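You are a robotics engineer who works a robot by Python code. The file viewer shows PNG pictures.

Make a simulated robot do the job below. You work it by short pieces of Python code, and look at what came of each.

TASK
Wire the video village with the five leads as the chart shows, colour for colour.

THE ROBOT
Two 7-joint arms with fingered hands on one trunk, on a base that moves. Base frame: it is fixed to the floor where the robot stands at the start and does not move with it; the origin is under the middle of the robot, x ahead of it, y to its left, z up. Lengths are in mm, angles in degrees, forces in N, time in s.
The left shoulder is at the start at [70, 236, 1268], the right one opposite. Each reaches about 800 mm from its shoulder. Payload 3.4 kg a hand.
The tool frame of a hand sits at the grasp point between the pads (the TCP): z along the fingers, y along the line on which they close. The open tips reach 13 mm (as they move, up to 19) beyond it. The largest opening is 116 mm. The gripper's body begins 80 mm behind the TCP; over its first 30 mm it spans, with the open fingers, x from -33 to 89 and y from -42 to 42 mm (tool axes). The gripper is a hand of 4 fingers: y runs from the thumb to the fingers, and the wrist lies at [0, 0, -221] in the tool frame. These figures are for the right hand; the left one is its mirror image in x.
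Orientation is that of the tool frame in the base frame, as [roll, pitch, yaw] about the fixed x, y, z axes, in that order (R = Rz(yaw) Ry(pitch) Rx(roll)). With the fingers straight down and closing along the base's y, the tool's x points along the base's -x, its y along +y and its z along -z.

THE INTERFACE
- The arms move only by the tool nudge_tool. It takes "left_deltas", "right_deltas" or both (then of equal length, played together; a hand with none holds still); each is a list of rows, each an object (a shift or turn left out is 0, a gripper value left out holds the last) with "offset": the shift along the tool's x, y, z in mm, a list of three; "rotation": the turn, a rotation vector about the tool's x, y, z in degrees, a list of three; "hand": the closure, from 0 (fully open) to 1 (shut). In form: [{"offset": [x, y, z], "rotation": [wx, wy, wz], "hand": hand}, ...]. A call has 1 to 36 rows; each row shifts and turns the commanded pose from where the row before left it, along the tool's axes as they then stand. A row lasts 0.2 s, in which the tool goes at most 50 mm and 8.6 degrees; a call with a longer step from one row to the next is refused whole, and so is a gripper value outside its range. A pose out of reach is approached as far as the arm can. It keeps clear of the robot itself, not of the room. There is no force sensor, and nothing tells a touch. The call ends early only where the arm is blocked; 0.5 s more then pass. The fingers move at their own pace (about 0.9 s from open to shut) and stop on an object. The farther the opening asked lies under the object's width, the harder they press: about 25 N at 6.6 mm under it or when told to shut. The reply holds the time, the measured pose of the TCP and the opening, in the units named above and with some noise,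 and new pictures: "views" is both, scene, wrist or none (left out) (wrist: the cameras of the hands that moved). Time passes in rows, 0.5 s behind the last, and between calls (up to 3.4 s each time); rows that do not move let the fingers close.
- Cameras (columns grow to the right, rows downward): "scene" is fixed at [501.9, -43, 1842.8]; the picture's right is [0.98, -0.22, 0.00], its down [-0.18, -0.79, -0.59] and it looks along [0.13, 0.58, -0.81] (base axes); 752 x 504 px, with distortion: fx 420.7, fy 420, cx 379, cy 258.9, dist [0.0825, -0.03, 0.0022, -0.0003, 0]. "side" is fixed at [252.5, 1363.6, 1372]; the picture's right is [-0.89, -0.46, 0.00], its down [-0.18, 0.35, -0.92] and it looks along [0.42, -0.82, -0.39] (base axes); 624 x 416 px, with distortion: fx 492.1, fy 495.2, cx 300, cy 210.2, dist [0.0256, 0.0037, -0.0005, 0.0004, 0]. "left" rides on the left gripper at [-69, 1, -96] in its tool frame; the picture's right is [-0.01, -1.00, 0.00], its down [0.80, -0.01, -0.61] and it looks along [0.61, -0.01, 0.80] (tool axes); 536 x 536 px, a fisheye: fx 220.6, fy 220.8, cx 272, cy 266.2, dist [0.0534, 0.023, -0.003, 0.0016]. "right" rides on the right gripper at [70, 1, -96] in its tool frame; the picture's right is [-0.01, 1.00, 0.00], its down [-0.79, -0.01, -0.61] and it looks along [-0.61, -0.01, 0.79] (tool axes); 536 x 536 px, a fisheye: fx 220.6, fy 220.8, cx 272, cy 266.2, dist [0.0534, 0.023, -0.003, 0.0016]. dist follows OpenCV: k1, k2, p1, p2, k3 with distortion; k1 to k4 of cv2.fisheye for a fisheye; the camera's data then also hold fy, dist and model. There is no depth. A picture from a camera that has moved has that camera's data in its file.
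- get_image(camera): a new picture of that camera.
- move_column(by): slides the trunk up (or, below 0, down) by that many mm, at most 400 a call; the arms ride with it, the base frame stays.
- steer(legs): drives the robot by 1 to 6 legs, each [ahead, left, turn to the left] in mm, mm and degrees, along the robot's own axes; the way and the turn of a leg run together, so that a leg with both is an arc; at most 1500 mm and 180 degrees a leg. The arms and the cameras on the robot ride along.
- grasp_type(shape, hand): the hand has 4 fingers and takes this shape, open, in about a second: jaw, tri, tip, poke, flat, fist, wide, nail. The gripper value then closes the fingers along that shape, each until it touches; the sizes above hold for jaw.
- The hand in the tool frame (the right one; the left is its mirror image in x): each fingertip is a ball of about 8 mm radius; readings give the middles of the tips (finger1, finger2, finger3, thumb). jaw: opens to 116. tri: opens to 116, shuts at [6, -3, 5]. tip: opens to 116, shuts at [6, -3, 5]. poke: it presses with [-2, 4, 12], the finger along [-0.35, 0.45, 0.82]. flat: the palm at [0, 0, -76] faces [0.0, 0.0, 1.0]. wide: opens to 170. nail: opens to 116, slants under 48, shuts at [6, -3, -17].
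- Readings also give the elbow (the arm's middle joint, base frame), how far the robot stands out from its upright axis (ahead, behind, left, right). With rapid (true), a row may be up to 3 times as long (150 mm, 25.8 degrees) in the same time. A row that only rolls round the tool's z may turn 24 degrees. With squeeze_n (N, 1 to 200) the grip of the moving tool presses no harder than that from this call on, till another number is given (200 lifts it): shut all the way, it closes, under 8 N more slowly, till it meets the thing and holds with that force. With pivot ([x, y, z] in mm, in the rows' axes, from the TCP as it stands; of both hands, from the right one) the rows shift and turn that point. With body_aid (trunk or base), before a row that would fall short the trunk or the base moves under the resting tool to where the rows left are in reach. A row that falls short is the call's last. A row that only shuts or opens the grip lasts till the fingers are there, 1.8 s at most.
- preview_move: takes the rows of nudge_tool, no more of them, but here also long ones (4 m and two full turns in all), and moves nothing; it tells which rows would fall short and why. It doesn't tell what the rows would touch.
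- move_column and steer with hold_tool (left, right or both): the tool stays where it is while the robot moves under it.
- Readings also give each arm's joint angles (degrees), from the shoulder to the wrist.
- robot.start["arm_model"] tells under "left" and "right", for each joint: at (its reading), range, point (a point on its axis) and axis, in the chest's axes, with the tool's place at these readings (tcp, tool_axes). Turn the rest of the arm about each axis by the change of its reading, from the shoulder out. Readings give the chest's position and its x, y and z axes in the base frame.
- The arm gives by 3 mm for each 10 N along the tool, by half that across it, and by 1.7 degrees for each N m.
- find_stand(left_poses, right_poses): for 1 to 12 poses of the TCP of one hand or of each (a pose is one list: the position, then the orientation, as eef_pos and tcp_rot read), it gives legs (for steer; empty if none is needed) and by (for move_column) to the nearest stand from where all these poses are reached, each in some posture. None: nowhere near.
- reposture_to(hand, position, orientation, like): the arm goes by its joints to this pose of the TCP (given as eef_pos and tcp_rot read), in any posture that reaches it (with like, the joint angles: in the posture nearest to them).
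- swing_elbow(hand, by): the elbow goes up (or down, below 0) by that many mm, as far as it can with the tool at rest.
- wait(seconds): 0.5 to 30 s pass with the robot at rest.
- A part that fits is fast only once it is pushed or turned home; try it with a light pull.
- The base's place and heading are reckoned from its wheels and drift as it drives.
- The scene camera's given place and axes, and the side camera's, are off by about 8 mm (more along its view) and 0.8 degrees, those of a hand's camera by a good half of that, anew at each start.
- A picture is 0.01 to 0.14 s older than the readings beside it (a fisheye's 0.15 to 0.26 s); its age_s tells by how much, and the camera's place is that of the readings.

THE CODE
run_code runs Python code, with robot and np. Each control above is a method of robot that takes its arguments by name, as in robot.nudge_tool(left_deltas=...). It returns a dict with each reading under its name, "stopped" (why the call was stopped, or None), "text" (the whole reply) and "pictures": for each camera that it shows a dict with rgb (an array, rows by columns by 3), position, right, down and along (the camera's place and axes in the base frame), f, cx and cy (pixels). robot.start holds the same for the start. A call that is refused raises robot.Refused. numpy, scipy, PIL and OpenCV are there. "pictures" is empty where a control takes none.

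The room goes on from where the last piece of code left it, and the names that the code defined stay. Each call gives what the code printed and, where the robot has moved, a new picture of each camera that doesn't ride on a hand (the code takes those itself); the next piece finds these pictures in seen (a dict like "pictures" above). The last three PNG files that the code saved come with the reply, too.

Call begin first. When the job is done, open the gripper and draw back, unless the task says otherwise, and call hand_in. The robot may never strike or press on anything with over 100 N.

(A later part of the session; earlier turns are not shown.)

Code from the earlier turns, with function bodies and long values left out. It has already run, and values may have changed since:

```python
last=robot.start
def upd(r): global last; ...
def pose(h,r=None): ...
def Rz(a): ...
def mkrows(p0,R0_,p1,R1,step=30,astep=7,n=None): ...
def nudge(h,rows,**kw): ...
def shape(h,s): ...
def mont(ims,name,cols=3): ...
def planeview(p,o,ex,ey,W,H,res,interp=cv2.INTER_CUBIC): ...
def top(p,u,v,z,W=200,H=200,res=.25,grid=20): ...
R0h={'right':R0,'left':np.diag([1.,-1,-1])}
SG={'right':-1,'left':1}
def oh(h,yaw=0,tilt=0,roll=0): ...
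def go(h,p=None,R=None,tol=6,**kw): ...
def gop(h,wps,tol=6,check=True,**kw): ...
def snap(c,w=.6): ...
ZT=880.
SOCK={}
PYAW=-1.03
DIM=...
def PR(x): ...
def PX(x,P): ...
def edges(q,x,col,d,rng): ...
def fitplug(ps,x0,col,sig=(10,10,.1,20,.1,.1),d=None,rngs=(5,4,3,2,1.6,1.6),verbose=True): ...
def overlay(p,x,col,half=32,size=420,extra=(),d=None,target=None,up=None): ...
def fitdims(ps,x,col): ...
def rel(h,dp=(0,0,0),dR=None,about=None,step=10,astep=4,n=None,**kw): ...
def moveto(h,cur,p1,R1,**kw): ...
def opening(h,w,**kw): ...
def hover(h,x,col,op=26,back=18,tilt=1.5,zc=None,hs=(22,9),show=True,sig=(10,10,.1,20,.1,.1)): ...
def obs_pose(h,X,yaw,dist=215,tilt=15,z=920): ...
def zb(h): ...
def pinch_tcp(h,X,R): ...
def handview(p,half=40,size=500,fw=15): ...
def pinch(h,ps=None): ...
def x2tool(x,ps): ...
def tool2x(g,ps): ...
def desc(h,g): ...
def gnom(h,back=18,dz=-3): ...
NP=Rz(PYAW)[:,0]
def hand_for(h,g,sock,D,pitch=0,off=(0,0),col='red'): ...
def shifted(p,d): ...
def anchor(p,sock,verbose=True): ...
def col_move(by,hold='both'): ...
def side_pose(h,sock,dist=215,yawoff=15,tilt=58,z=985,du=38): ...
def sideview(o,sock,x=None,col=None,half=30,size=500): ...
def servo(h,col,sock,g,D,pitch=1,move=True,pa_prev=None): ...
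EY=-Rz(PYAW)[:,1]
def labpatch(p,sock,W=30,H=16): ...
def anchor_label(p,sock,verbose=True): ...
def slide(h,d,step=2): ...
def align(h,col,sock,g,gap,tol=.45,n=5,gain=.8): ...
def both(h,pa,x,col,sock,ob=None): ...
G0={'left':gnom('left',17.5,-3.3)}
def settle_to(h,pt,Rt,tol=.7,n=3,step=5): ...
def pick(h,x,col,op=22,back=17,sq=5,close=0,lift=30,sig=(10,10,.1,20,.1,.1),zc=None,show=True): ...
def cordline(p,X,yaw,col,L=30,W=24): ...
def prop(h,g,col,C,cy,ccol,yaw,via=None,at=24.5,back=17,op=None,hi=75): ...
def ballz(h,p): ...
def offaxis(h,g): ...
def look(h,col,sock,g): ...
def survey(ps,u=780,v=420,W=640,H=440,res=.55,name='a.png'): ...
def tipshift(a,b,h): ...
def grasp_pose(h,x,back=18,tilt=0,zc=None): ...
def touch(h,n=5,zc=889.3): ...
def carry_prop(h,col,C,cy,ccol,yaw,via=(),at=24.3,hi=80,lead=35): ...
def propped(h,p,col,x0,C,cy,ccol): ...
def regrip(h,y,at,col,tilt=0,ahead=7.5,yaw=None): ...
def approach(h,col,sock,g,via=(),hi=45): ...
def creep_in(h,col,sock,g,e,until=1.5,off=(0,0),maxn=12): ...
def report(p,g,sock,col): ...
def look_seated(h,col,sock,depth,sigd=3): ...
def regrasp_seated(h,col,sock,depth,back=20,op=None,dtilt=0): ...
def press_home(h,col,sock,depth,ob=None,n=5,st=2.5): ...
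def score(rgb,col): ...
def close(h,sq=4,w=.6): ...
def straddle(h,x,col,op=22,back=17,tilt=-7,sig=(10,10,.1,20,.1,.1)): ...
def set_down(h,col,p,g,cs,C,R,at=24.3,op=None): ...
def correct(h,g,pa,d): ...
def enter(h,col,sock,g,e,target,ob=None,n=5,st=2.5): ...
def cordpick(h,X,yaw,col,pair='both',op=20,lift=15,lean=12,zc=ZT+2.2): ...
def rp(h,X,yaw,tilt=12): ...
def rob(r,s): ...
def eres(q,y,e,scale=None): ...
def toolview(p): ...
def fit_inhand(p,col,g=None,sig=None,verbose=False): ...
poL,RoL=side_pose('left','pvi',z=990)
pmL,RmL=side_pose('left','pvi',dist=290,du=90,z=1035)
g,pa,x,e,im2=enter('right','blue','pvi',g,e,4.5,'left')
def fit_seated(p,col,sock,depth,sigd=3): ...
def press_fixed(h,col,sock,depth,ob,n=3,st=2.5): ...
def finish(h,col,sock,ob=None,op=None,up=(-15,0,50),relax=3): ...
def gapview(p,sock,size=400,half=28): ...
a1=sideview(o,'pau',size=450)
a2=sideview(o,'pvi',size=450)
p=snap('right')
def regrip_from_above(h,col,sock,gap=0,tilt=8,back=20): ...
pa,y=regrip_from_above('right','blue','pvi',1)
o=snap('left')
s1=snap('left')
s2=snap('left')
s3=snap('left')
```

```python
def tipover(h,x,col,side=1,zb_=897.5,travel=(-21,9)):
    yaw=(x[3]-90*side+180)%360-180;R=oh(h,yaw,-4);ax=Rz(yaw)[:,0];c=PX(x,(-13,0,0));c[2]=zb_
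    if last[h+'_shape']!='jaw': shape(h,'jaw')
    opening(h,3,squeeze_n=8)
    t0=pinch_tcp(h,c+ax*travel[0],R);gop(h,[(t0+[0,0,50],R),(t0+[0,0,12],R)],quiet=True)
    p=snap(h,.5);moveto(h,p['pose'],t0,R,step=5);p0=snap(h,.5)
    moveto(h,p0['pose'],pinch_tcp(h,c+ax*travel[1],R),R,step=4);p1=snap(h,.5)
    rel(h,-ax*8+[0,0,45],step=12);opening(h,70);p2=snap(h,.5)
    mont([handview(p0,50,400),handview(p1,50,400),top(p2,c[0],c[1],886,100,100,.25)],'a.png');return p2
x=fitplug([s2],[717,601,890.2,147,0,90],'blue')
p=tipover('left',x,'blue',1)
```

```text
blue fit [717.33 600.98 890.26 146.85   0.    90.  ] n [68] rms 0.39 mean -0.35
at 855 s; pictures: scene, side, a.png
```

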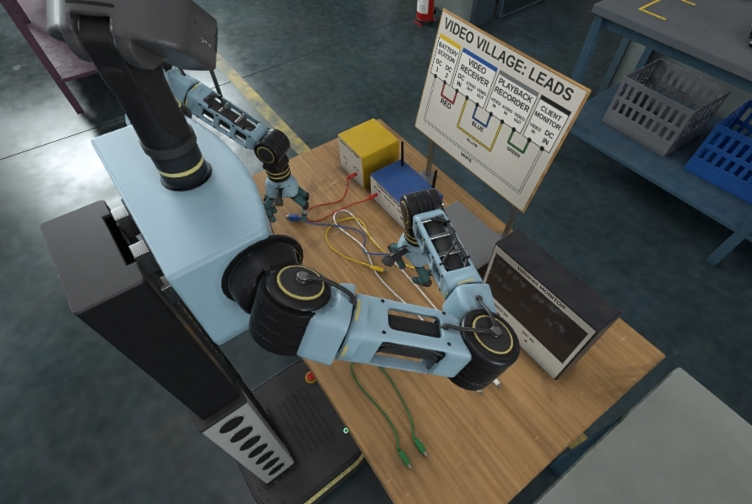

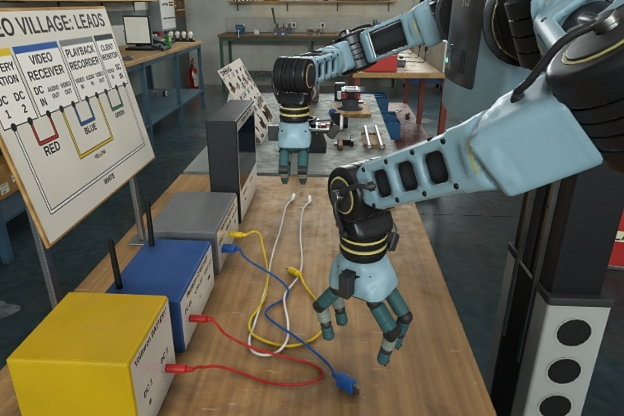

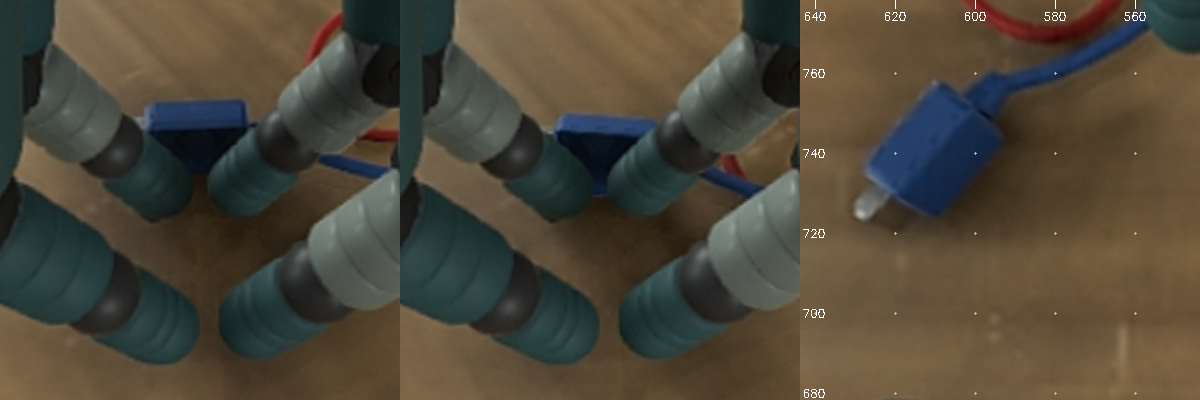

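```python
def tipover(h,x,col,side=1):
    yaw=(x[3]-90*side+180)%360-180;R=oh(h,yaw,-4);ax=Rz(yaw)[:,0];c=PX(x,(-13,0,0));c[2]=0
    if last[h+'_shape']!='jaw': shape(h,'jaw')
    opening(h,3,squeeze_n=8)
    P=[pinch_tcp(h,c+ax*s+[0,0,z],R) for s,z in[(-20,892.5),(-13,893),(-6,898.5),(0,902),(8,903)]]
    gop(h,[(P[0]+[0,0,45],R),(P[0]+[0,0,12],R)],quiet=True)
    p=snap(h,.5);moveto(h,p['pose'],P[0],R,step=5);p0=snap(h,.5)
    rows=[];Rm=pose(h)[1];q=p0['pose'][0]
    for t in P[1:]: rows+=mkrows(q,Rm,t,Rm,2.5);q=t
    nudge(h,rows);p1=snap(h,.5)
    rel(h,-ax*8+[0,0,45],step=12);opening(h,70);p2=snap(h,.5)
    mont([handview(p0,50,400),handview(p1,50,400),top(p2,c[0],c[1],886,100,100,.25)],'a.png');return p2
x=fitplug([p],[729,618,890.2,140,0,90],'blue',rngs=(7,6,5,4,3,2,1.6))
p=tipover('left',x,'blue',1)
```

```text
blue fit [728.12 616.54 890.34 138.74  -0.05  90.06] n [81] rms 0.27 mean -0.18
left at [711.21 574.7  910.3 ] err [-1.22 -4.24 -0.31] ang 0.3 open 3.7 J [  61.   79. -110.  128.   56.  -56.   17.] elb [ 578.  792. 1310.]
at 867 s; pictures: scene, side, a.png
```

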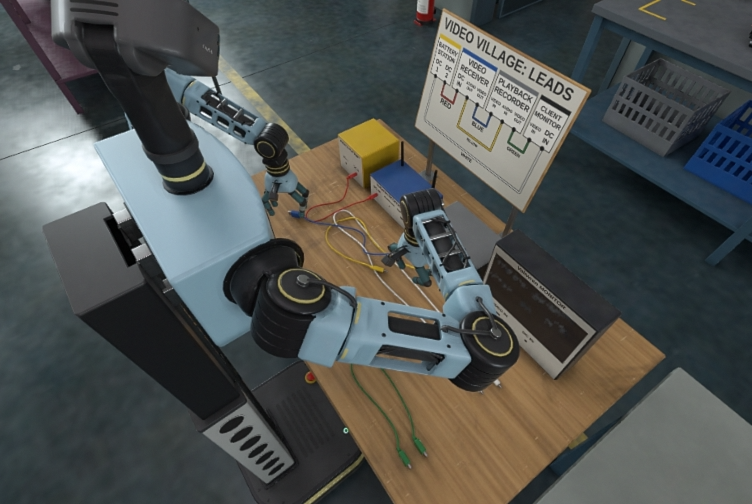

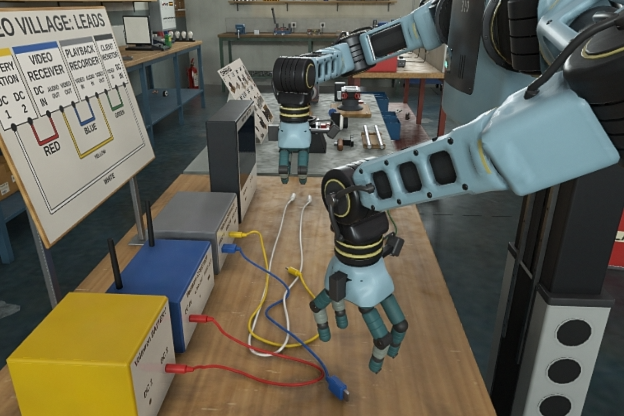

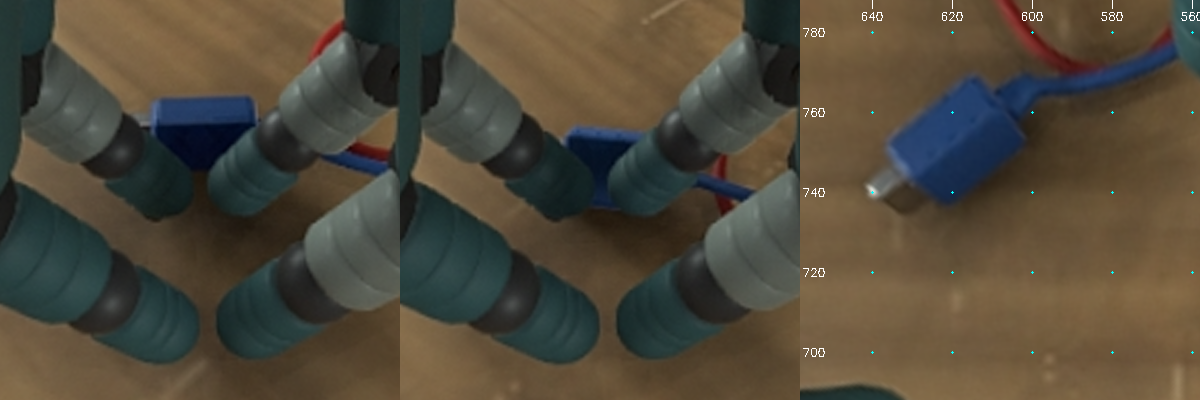

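```python
def tipover(h,x,col,side=1,rear=False):
    yaw=(x[3]-90*side+180)%360-180;R=oh(h,yaw,4 if rear else -4);ax=Rz(yaw)[:,0]*(-1 if rear else 1);c=PX(x,(-13,0,0));c[2]=0
    if last[h+'_shape']!='jaw': shape(h,'jaw')
    opening(h,3,squeeze_n=8);o=R@np.array([(-19 if rear else 19)*SG[h],0,4.8])
    P=[c+ax*s+[0,0,z]-o for s,z in[(-20,892.5),(-13,893),(-6,898.5),(0,902),(8,903),(16,902)]]
    gop(h,[(P[0]+[0,0,45],R),(P[0]+[0,0,12],R)],quiet=True)
    p=snap(h,.5);moveto(h,p['pose'],P[0],R,step=5);p0=snap(h,.5)
    rows=[];Rm=pose(h)[1];q=p0['pose'][0]
    for t in P[1:]: rows+=mkrows(q,Rm,t,Rm,2.5);q=t
    nudge(h,rows);p1=snap(h,.5)
    rel(h,-ax*8+[0,0,45],step=12);opening(h,70);p2=snap(h,.5)
    fw=-25 if rear else 15
    mont([handview(p0,50,400,fw),handview(p1,50,400,fw),top(p2,c[0],c[1],886,100,100,.25)],'a.png');return p2
x=fitplug([p],[743,628,890.2,128,0,90],'blue',rngs=(7,6,5,4,3,2,1.6))
p=tipover('left',x,'blue',1,rear=True)
```

```text
blue fit [741.55 627.19 890.3  128.94  -0.05  90.07] n [81] rms 0.23 mean -0.16
at 882 s; pictures: scene, side, a.png
```

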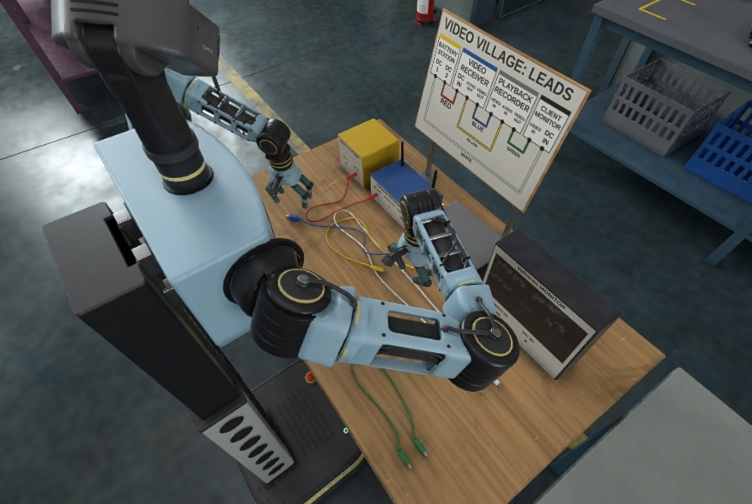

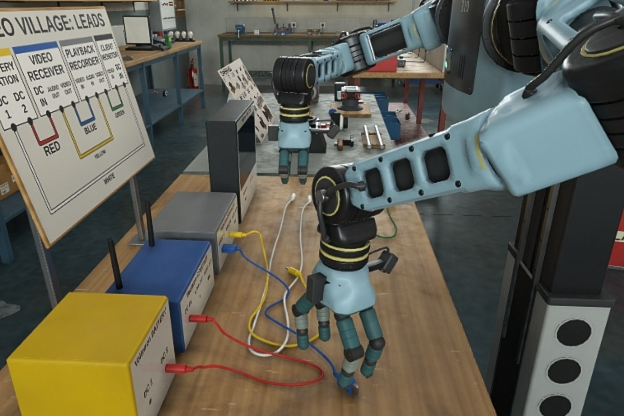

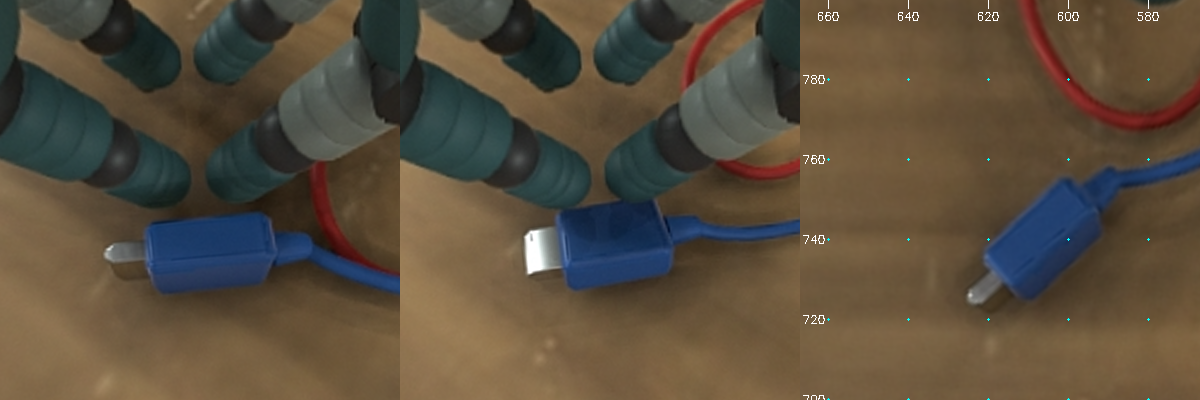

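```python
SIGS=(10,10,.1,20,.1,.1)
x=fitplug([p],[730,617,890.2,135,0,90],'blue',rngs=(7,6,5,4,3,2,1.6))
go('left',[770,590,945],oh('left',x[3],-7),quiet=True)
x,p=straddle('left',x,'blue',op=24,back=14,tilt=-7)
rel('left',(0,0,1));opening('left',2,squeeze_n=10);upd(robot.wait(seconds=.6))
rel('left',(0,0,30),step=8);p1=snap('left',.5)
gop('left',[([760,540,1000],oh('left',160,-7)),([740,470,1030],oh('left',180,-7))],step=25)
p2=snap('left',.5);mont([handview(p1,45,400),handview(p2,45,400)],'a.png')
```

```text
blue fit [728.62 615.17 890.26 133.34  -0.05  90.1 ] n [74] rms 0.20 mean -0.13
blue fit [728.73 615.77 890.29 132.67  -0.06  90.1 ] n [78] rms 0.21 mean -0.10
  to grasp [  0.21  -0.74 -23.36] ypr [133.25  -6.99  -0.17]
blue fit [728.75 616.79 890.29 133.43  -0.06  90.11] n [78] rms 0.22 mean 0.01
  to grasp [ 0.03  1.39 -4.54] ypr [132.75  -7.05   0.36]
  touch [891.7 888.6]
blue fit [728.3  615.72 890.25 133.82  -0.05  90.08] n [80] rms 0.29 mean 0.12
  pinch in plug frame [-14.52  -0.86  -0.79]
left at [ 743.49  467.51 1030.3 ] err [ 3.49 -2.49  0.3 ] ang 0.3 open 0.0 J [ 65.  64. -92. 144.  57. -84. 173.] elb [ 651.  763. 1287.]
at 901 s; pictures: scene, side, b.png, a.png
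```

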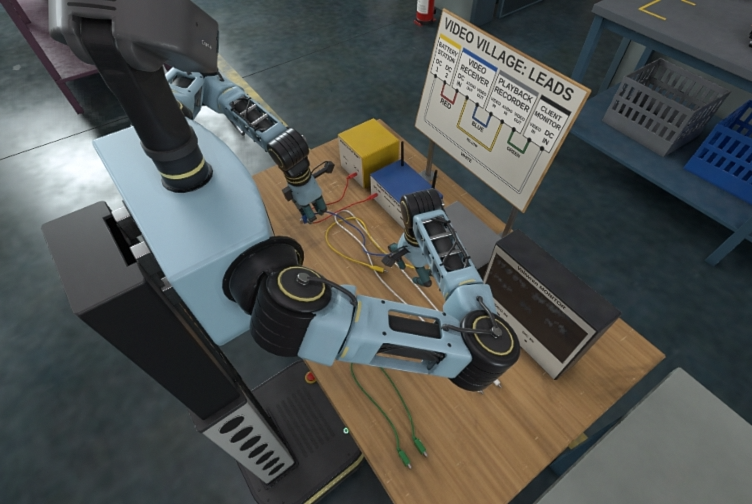

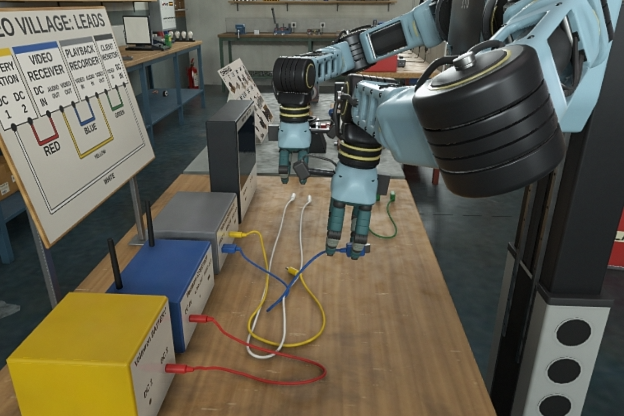

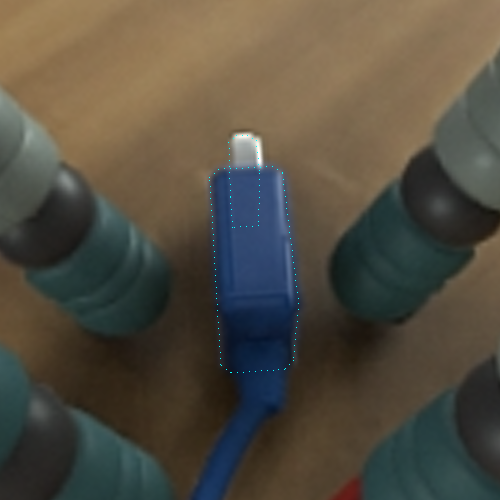

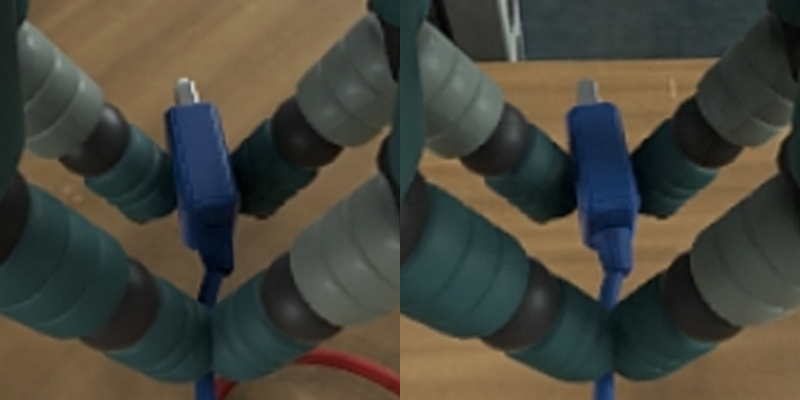

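```python
def pp(h,X,R): return pinch_tcp(h,X,R),R
def roll_release(h,X,yaw,s,via=(),ang=44):
    # s=+1: the hand leans to the plug's left
    R=oh(h,yaw,-4,-s*ang);left=Rz(yaw)[:,1]*s
    zc=ZT+11.5*np.sin(np.radians(ang))+11.5
    gop(h,list(via)+[pp(h,[X[0],X[1],zc+30],R),pp(h,[X[0],X[1],zc+8],R)],step=20)
    p=snap(h,.5);moveto(h,p['pose'],*pp(h,[X[0],X[1],zc],R),step=3);p0=snap(h,.5)
    # open while shifting along the pinch line, so that the lower finger stays put
    ydir=pose(h)[1][:,1];ydir=ydir*np.sign(ydir[2]);Rm=pose(h)[1];rows=[]
    for w in(11,14,18,22,26):
        rows.append({'offset':[float(v) for v in Rm.T@(ydir*(0 if w==11 else 2))],'hand':1-w/116})
    nudge(h,rows);p1=snap(h,.5)
    rel(h,left*24+[0,0,10],step=4);p2=snap(h,.5);rel(h,left*10+[0,0,50],step=12);p3=snap(h,.5)
    mont([handview(q,45,400) for q in(p0,p1,p2)]+[top(p3,X[0],X[1],886,100,100,.25)],'a.png',4);return p3
p=roll_release('left',(725,520),90,1,via=[([755,500,1000],oh('left',130,-7)),([745,505,975],oh('left',90,-5,-20))])
```

```text
Traceback (most recent call last):
  File "code97", line 16, in <module>
    p=roll_release('left',(725,520),90,1,via=[([755,500,1000],oh('left',130,-7)),([745,505,975],oh('left',90,-5,-20))])
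  File "code97", line 7, in roll_release
    gop(h,list(via)+[pp(h,[X[0],X[1],zc+30],R),pp(h,[X[0],X[1],zc+8],R)],step=20)
    ~~~^^^^^^^^^^^^^^^^^^^^^^^^^^^^^^^^^^^^^^^^^^^^^^^^^^^^^^^^^^^^^^^^^^^^^^^^^^
  File "code16", line 10, in gop
    if not t.startswith('every row'): raise Short(t)
                                      ^^^^^^^^^^^^^^
Short: left hand would fall short: row 6, 7, 8 (row 6: joint 4 at its end (1 is at the shoulder); short by 9.0 mm and 14.0 degrees; another posture of the arm reaches the last pose; with body_aid the robot looks for a place from which the rows are in reach)
left fingertips at the last pose, as now bent (base frame): [[476.0, 728.0, 912.0], [465.0, 765.0, 916.0], [450.0, 758.0, 900.0], [468.0, 725.0, 904.0]]
at 901 s; pictures: scene, side
```

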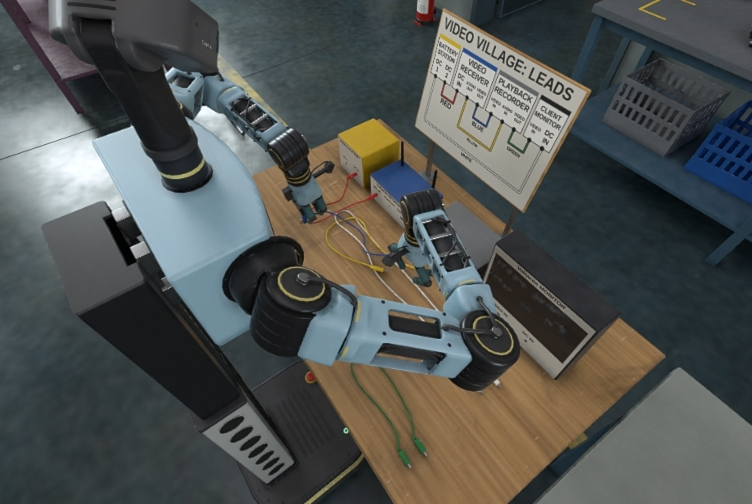

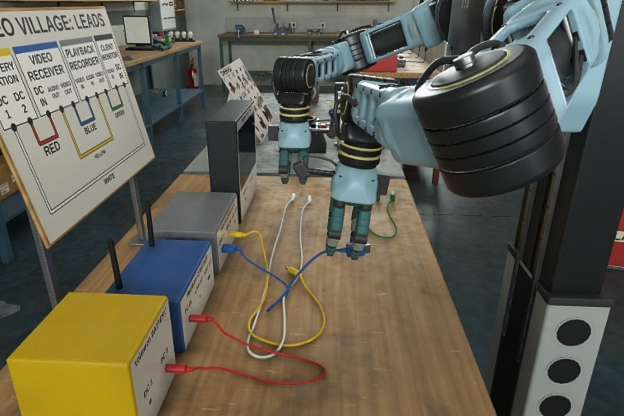

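```python
p=roll_release('left',(728,515),90,1,via=[([755,490,990],oh('left',140,-7)),([735,490,935],oh('left',90,-4,0))])
```

```text
left at [719.15 496.01 910.5 ] err [-4.6  -0.38 -1.39] ang 0.2 open 0.0 J [  38.   65. -119.  132.  -35.  -72.  114.] elb [ 588.  767. 1233.]
at 917 s; pictures: scene, side, a.png
```

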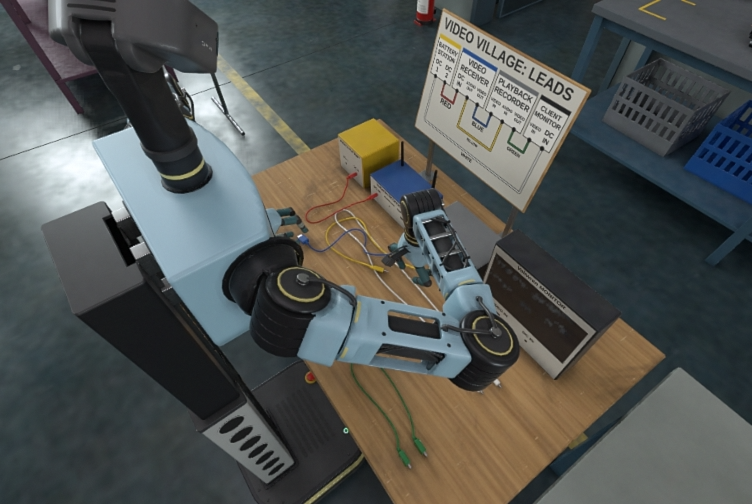

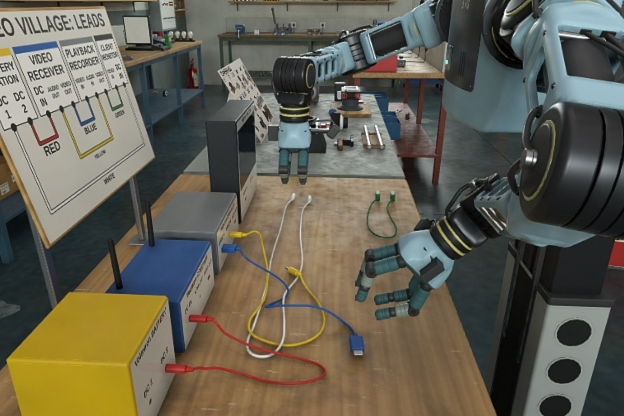

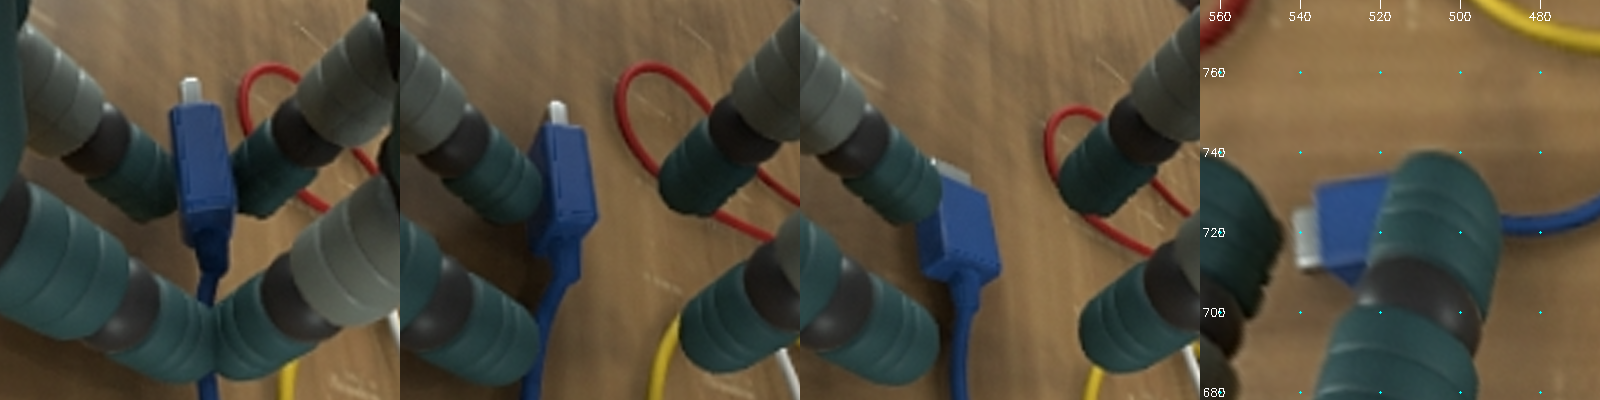

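```python
gop('left',[([730,490,945],oh('left',92))],quiet=True)
shape('left','nail');opening('left',60);p=snap('left')
x=fitplug([p],[720,535,885.6,95,0,0],'blue',rngs=(7,6,5,4,3,2,1.6))
def pick_flat(h,x,col,back=17,tilt=0):
    x,p=straddle(h,x,col,op=31,back=back,tilt=tilt)
    o=offaxis(h,G0[h]);M=R0h[h];pin=M@np.array([19*SG[h],0,zb(h)])
    rel(h,(0,0,1));opening(h,11,squeeze_n=8);upd(robot.wait(seconds=.6))
    rel(h,(0,0,24),step=8);p=snap(h,.5)
    y=np.r_[0,0,0,0,-tilt,0.];y[:3]=pin-PR(y)@[o[0]+(o[2]-3.8)*1.4,0,3.8];G0[h]=x2tool(y,(np.zeros(3),M))
    g=fit_inhand(p,col,verbose=True);G0[h]=g;return g,p
g,p=pick_flat('left',x,'blue')
g,pa,x,e=approach('left','blue','rvo',g,via=[([735,495,960],oh('left',80)),([800,440,985],oh('left',20))],hi=55)
both('left',pa,x,'blue','rvo')
```

```text
Traceback (most recent call last):
  File "code99", line 2, in <module>
    gop('left',[([730,490,945],oh('left',92))],quiet=True)
    ~~~^^^^^^^^^^^^^^^^^^^^^^^^^^^^^^^^^^^^^^^^^^^^^^^^^^^
  File "code16", line 10, in gop
    if not t.startswith('every row'): raise Short(t)
                                      ^^^^^^^^^^^^^^
Short: left hand would fall short: row 1, 2, 3 (row 1: joint 4 at its end (1 is at the shoulder); short by 12.0 mm and 14.0 degrees; another posture of the arm reaches the last pose; with body_aid the robot looks for a place from which the rows are in reach)
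left fingertips at the last pose, as now bent (base frame): [[504.0, 731.0, 941.0], [488.0, 765.0, 942.0], [450.0, 748.0, 941.0], [466.0, 713.0, 941.0]]
at 917 s; pictures: scene, side
```

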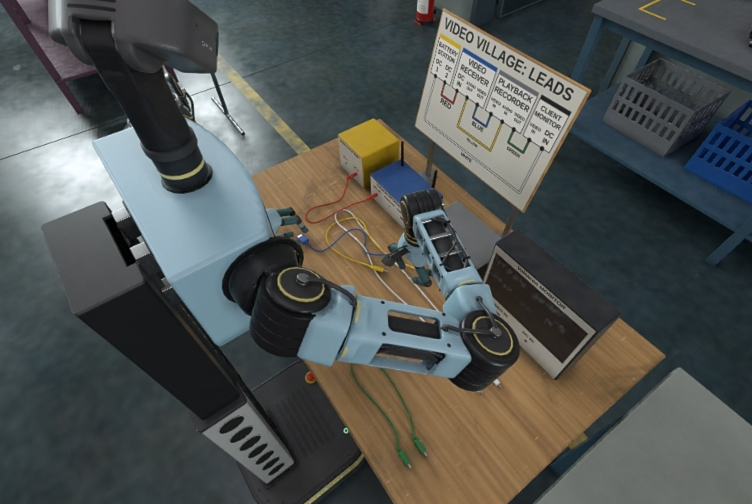

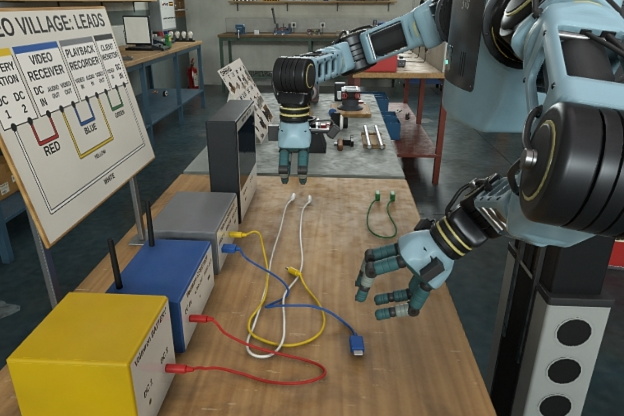

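```python
gop('left',[([790,490,950],None),([760,490,945],oh('left',92))],quiet=True)
shape('left','nail');opening('left',60);go('left',[725,490,935],oh('left',92),quiet=True);p=snap('left')
x=fitplug([p],[720,535,885.6,95,0,0],'blue',rngs=(7,6,5,4,3,2,1.6))
def pick_flat(h,x,col,back=17,tilt=0):
    x,p=straddle(h,x,col,op=31,back=back,tilt=tilt)
    o=offaxis(h,G0[h]);M=R0h[h];pin=M@np.array([19*SG[h],0,zb(h)])
    rel(h,(0,0,1));opening(h,11,squeeze_n=8);upd(robot.wait(seconds=.6))
    rel(h,(0,0,24),step=8);p=snap(h,.5)
    y=np.r_[0,0,0,0,-tilt,0.];y[:3]=pin-PR(y)@[o[0]+(o[2]-3.8)*1.4,0,3.8];G0[h]=x2tool(y,(np.zeros(3),M))
    g=fit_inhand(p,col,verbose=True);G0[h]=g;return g,p
g,p=pick_flat('left',x,'blue')
g,pa,x,e=approach('left','blue','rvo',g,via=[([745,495,955],oh('left',80)),([810,440,985],oh('left',20))],hi=55)
both('left',pa,x,'blue','rvo')
```

```text
blue fit [717.92 534.1  885.62  94.87  -0.05  -0.01] n [83] rms 0.39 mean -0.07
blue fit [718.22 534.76 885.74  94.47  -0.08  -0.02] n [57] rms 0.42 mean -0.24
  to grasp [  1.82   1.6  -21.7 ] ypr [95.2  -0.07  0.06]
blue fit [719.18 535.18 885.8   93.25  -0.1   -0.02] n [47] rms 0.52 mean -0.28
  to grasp [-0.21  1.12 -4.12] ypr [94.15 -0.32 -0.06]
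  touch [890.4 889.1 888.8]
blue fit [718.12 535.1  886.18  93.59  -0.14  -0.03] n [42] rms 0.73 mean -0.48
  pinch in plug frame [-16.72   0.14   3.18]
  in hand: pinch at [-19.18   0.63   3.38] yaw 0.4 pitch -1.1 roll 1.3 n 28 rms 0.22 scale 1.058
left at [896.85 392.75 907.6 ] err [-1.97  2.94  2.09] ang 0.3 open 17.6 J [  71.   28. -105.   87.   73.  -64.  -26.] elb [ 752.  633. 1260.]
  tip [-33.5   3.2  -0.3] ypr 0.3 -3.6 -0.1 pinch [-19.1   0.5   3.2]
  tip [-18.5  -0.4  -0.4] ypr 0.2 0.4 0.3 pinch [-19.2   0.5   3.2]
at 949 s; pictures: scene, side, b.png, a.png
```

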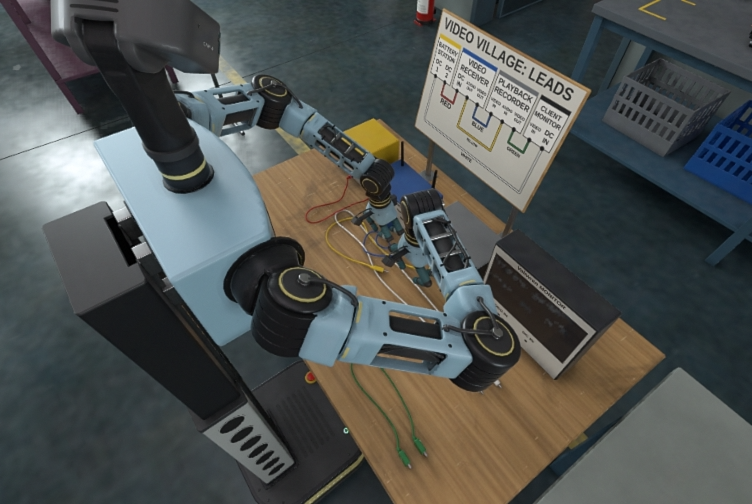

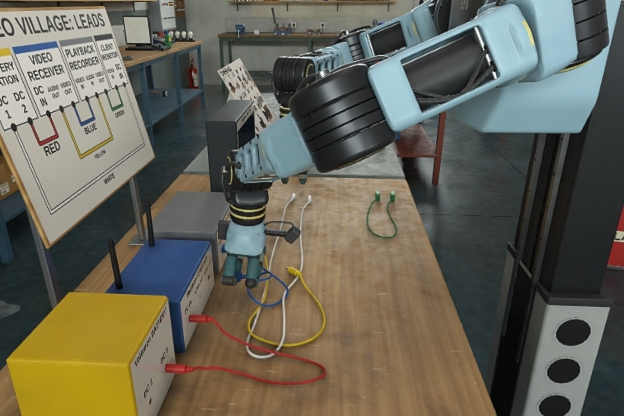

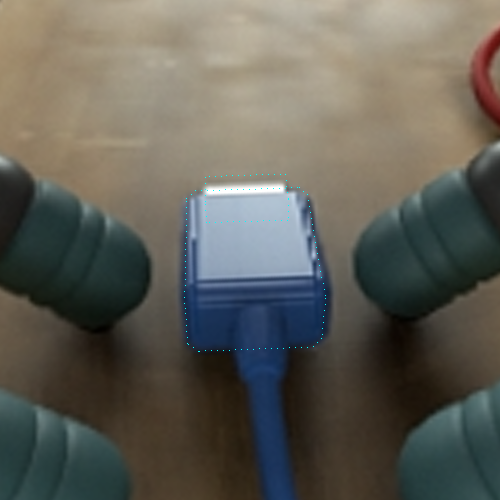

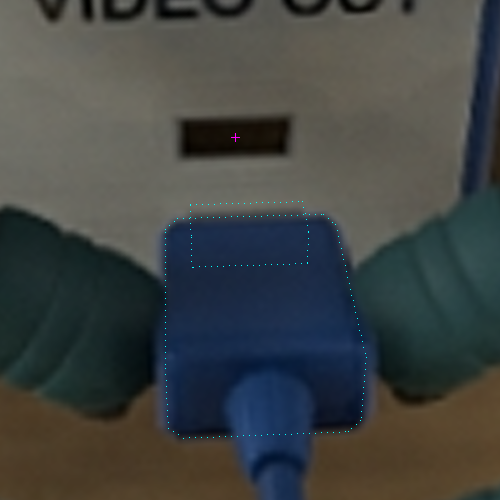

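```python
for c in('blue','green'): DIM[c].update(w=20.6,h=11.2)
shape('right','jaw');opening('right',25)
po,Ro=side_pose('right','rvo',z=1008,dist=225,du=32,tilt=62);pm,Rm=side_pose('right','rvo',dist=290,du=90,z=1045,tilt=62)
gop('right',[(pm,Rm),(po,Ro)],step=35)
g,pa,x,e=look('left','blue','rvo',g)
g,pa,x,e=creep_in('left','blue','rvo',g,e,until=-8.5)
both('left',pa,x,'blue','rvo','right')
```

```text
right at [900.82 266.48 963.7 ] err [ 0.42  1.89 -2.59] ang 0.3 open 25.4 J [  60.   46. -103.   93.  -18.   16. -108.] elb [ 689. -118. 1239.]
  tip [-18.6  -0.7   0.1] ypr 0.2 1.6 0.3 pinch [-19.1   0.5   3.3]
  tip [-12.3  -0.2   0.7] ypr 0.3 1.7 1.3 pinch [-18.9   0.5   3.3]
  tip [-7.6 -0.2 -1.1] ypr 0.0 0.5 0.6 pinch [-19.1   0.4   3.3]
at 970 s; pictures: scene, side, a.png
```

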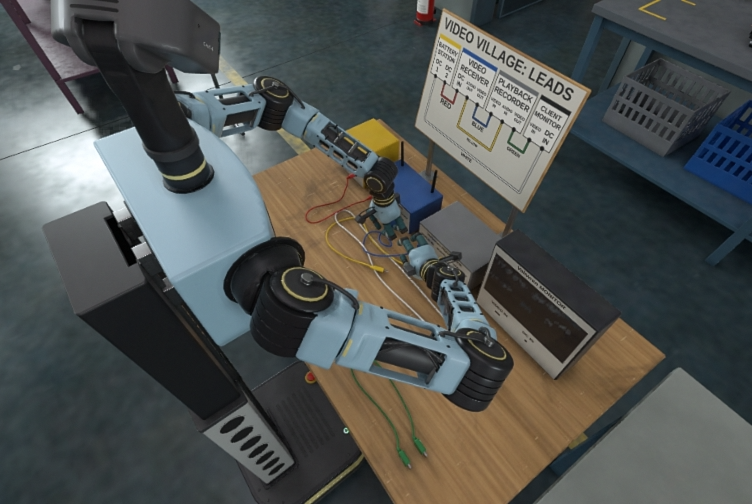

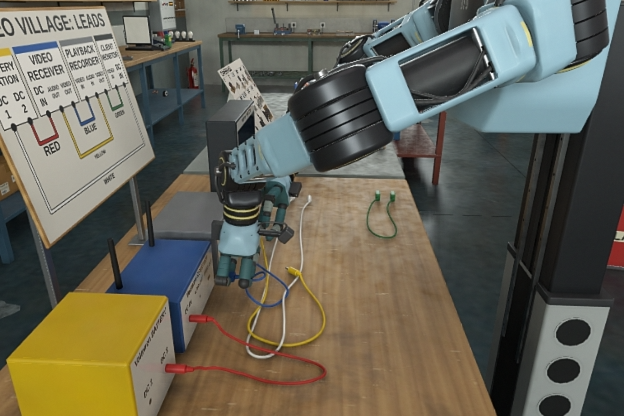

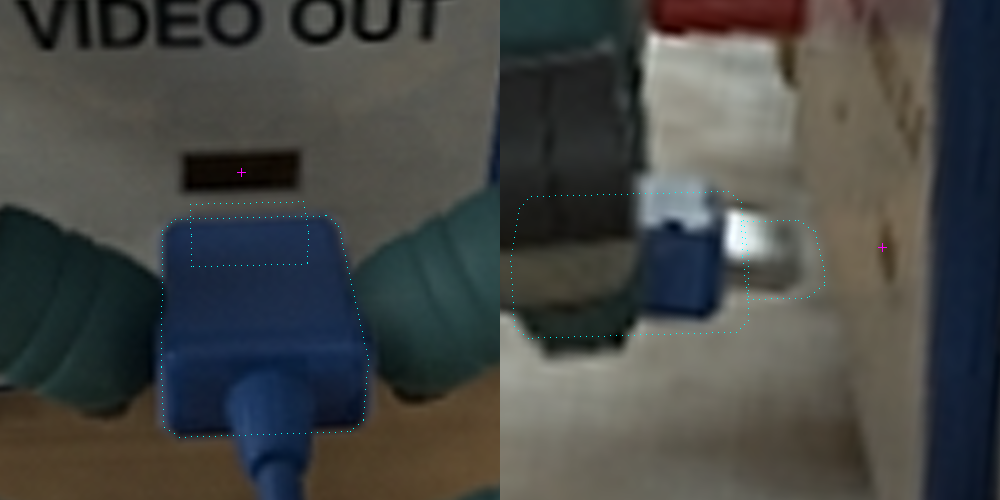

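```python
g=correct('left',g,pa,(-3.3,0,2.1));x,e=report(pa,g,'rvo','blue')
opening('left',10,squeeze_n=14)
g,pa,x,e=look('left','blue','rvo',g)
g,pa,x,e=creep_in('left','blue','rvo',g,e,until=-4.5)
both('left',pa,x,'blue','rvo','right')
```

```text
tip [-10.9  -0.2   1. ] ypr 0.0 0.5 0.6 pinch [-15.8   0.4   1.2]
  tip [-10.    0.1   0.6] ypr 0.3 -0.6 0.1 pinch [-16.7   0.2   1.1]
  tip [-7.6  0.  -0.3] ypr 0.4 -1.5 -0.1 pinch [-16.8   0.2   1.1]
  tip [-5.5  0.1  0. ] ypr -0.3 -1.5 -0.3 pinch [-16.7   0.1   1.1]
  tip [-1.2 -0.  -0.1] ypr 0.1 -0.7 -0.3 pinch [-16.6   0.1   1.1]
at 982 s; pictures: scene, side, a.png
```

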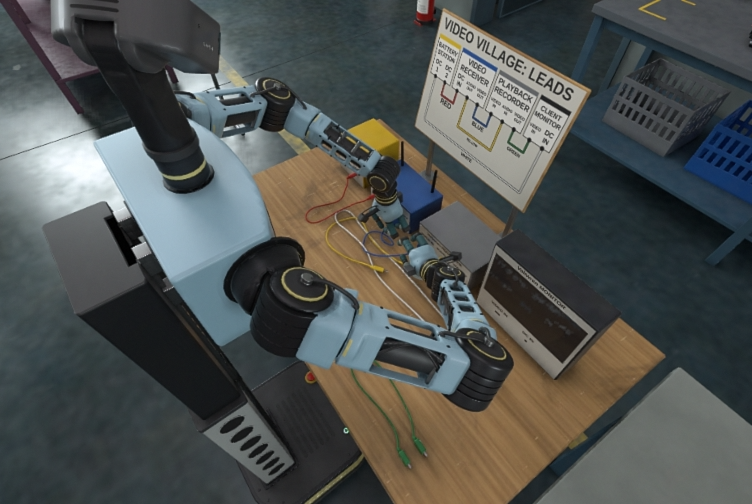

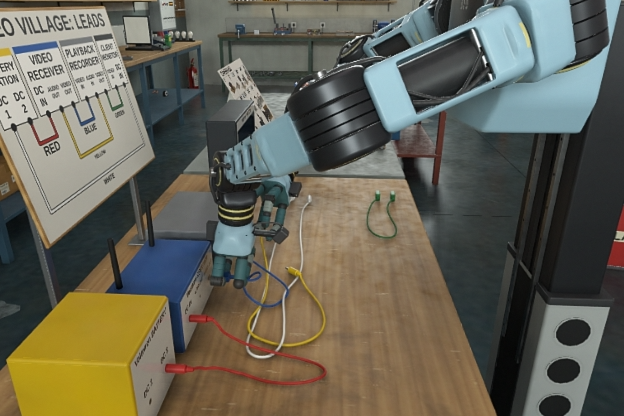

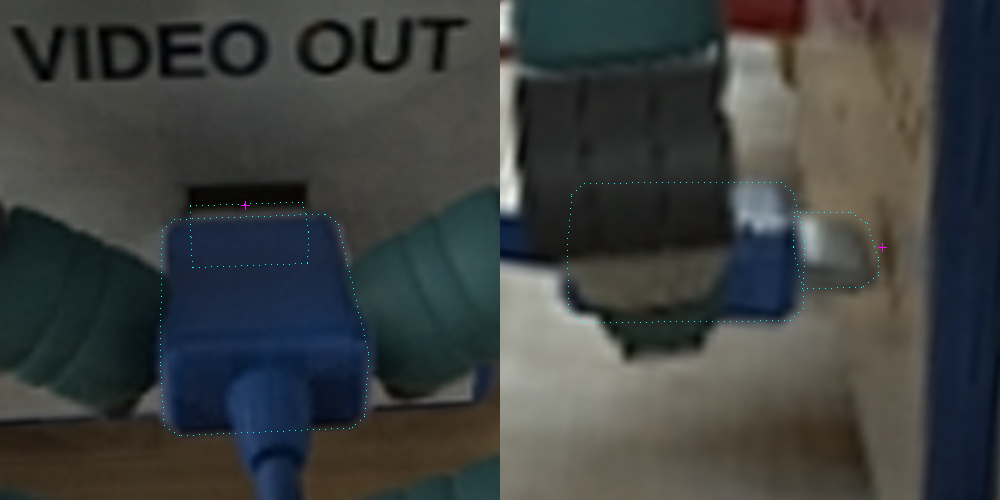

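```python
g,pa,x,e,im2=enter('left','blue','rvo',g,e,4.5,'right')
print(x,e)
```

```text
tip [ 1.  -0.2 -0.2] ypr 0.3 -1.8 -0.5 pinch [-16.6   0.2   1.1]
  tip [2.9 0.2 0.4] ypr 0.3 0.3 -0.5 pinch [-16.6   0.2   1.1]
  tip [0.6 0.3 2.4] ypr 0.4 5.2 -1.5 pinch [-12.2   0.2   1.8]
[969.22 388.39 921.63  -0.62   5.21  -1.49] [0.55 0.28 2.35]
at 986 s; pictures: scene, side
```

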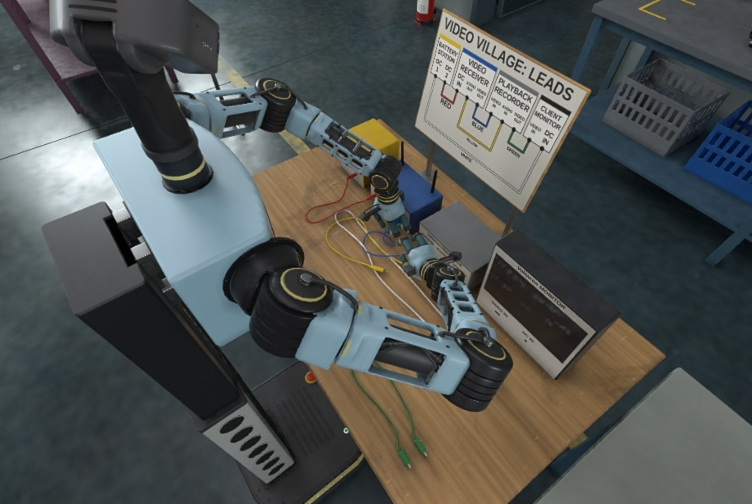

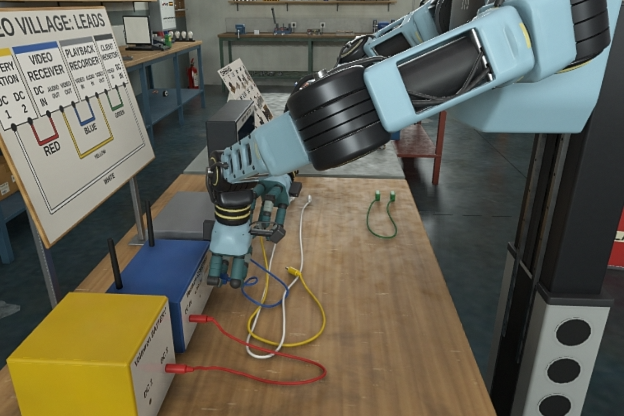

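```python
import inspect
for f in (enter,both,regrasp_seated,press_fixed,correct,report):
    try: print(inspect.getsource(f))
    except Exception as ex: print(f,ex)
r=both('left',pa,x,'blue','rvo','right')
print(type(r))
```

```text
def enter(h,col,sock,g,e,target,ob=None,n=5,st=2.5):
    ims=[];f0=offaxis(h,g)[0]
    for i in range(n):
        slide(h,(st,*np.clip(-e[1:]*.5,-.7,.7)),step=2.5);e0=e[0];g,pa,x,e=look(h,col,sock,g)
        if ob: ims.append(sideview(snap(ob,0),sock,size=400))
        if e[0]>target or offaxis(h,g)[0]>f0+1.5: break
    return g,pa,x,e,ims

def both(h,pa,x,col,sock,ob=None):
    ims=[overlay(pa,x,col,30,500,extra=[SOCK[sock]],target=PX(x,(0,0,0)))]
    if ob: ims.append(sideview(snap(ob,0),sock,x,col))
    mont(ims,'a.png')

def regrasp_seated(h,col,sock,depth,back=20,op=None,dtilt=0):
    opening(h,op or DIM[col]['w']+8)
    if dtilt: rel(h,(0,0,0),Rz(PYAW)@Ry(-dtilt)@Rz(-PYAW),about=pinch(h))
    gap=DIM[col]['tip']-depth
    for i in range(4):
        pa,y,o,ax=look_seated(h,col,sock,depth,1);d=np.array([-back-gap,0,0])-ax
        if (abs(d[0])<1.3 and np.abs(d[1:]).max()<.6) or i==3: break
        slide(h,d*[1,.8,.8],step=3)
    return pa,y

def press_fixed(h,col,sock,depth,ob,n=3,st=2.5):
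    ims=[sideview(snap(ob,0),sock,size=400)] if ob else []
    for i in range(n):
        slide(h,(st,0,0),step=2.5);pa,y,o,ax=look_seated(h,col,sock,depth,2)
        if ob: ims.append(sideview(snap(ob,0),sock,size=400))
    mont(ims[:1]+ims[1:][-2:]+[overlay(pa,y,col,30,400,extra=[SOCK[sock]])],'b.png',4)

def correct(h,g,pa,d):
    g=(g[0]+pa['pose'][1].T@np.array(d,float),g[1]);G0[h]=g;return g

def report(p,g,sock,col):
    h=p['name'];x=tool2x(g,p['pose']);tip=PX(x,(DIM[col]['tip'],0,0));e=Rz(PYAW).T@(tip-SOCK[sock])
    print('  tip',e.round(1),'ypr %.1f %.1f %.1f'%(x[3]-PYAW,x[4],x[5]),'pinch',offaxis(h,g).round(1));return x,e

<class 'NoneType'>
at 986 s; pictures: a.png
```

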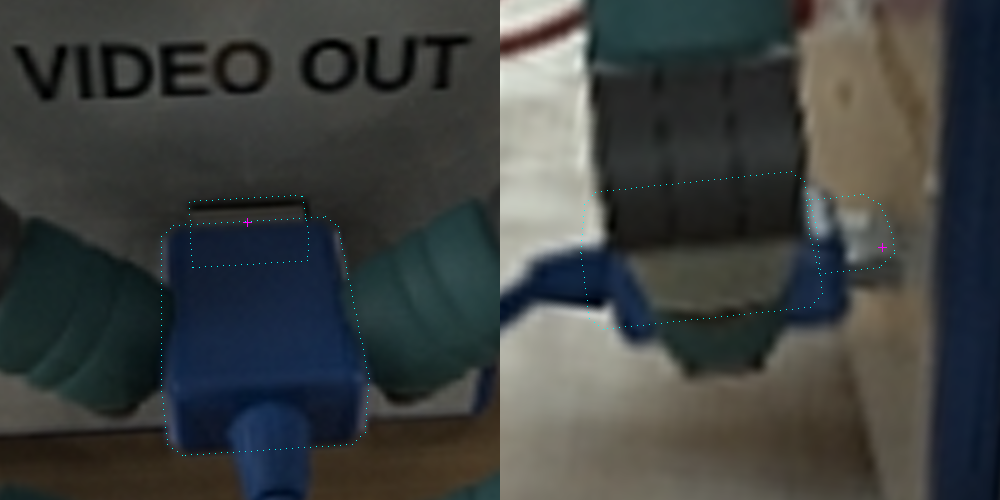

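```python
mont(im2,'a.png',3)
```

```text
at 986 s; pictures: a.png
```

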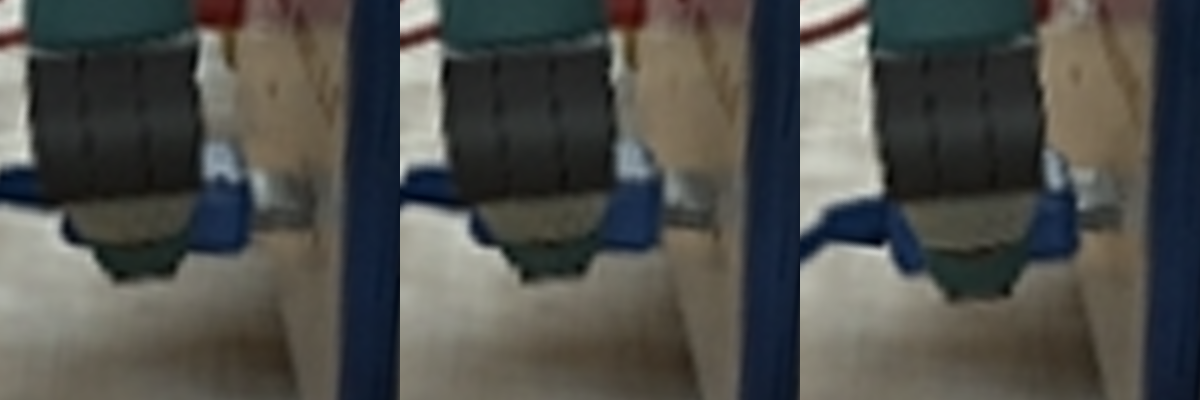

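```python
slide('left',(0,0,2.2),step=2.5)
a=sideview(snap('right',.5),'rvo',size=400)
slide('left',(1.5,0,0),step=2.5)
b=sideview(snap('right',.5),'rvo',size=400)
pa,y,o,ax=look_seated('left','blue','rvo',5,2);print(y)
mont([a,b,overlay(pa,y,'blue',30,400,extra=[SOCK['rvo']])],'a.png',3)
```

```text
seated: gap 4.4 side -0.2/-0.0 yaw -0.0 pitch 1.0 n 31 rms 0.28;  pinch from face -15.7, from socket axis [-20.2   0.6   3.8]
[973.21 388.32 920.03  -1.04   0.96  -0.77]
at 989 s; pictures: scene, side, a.png
```

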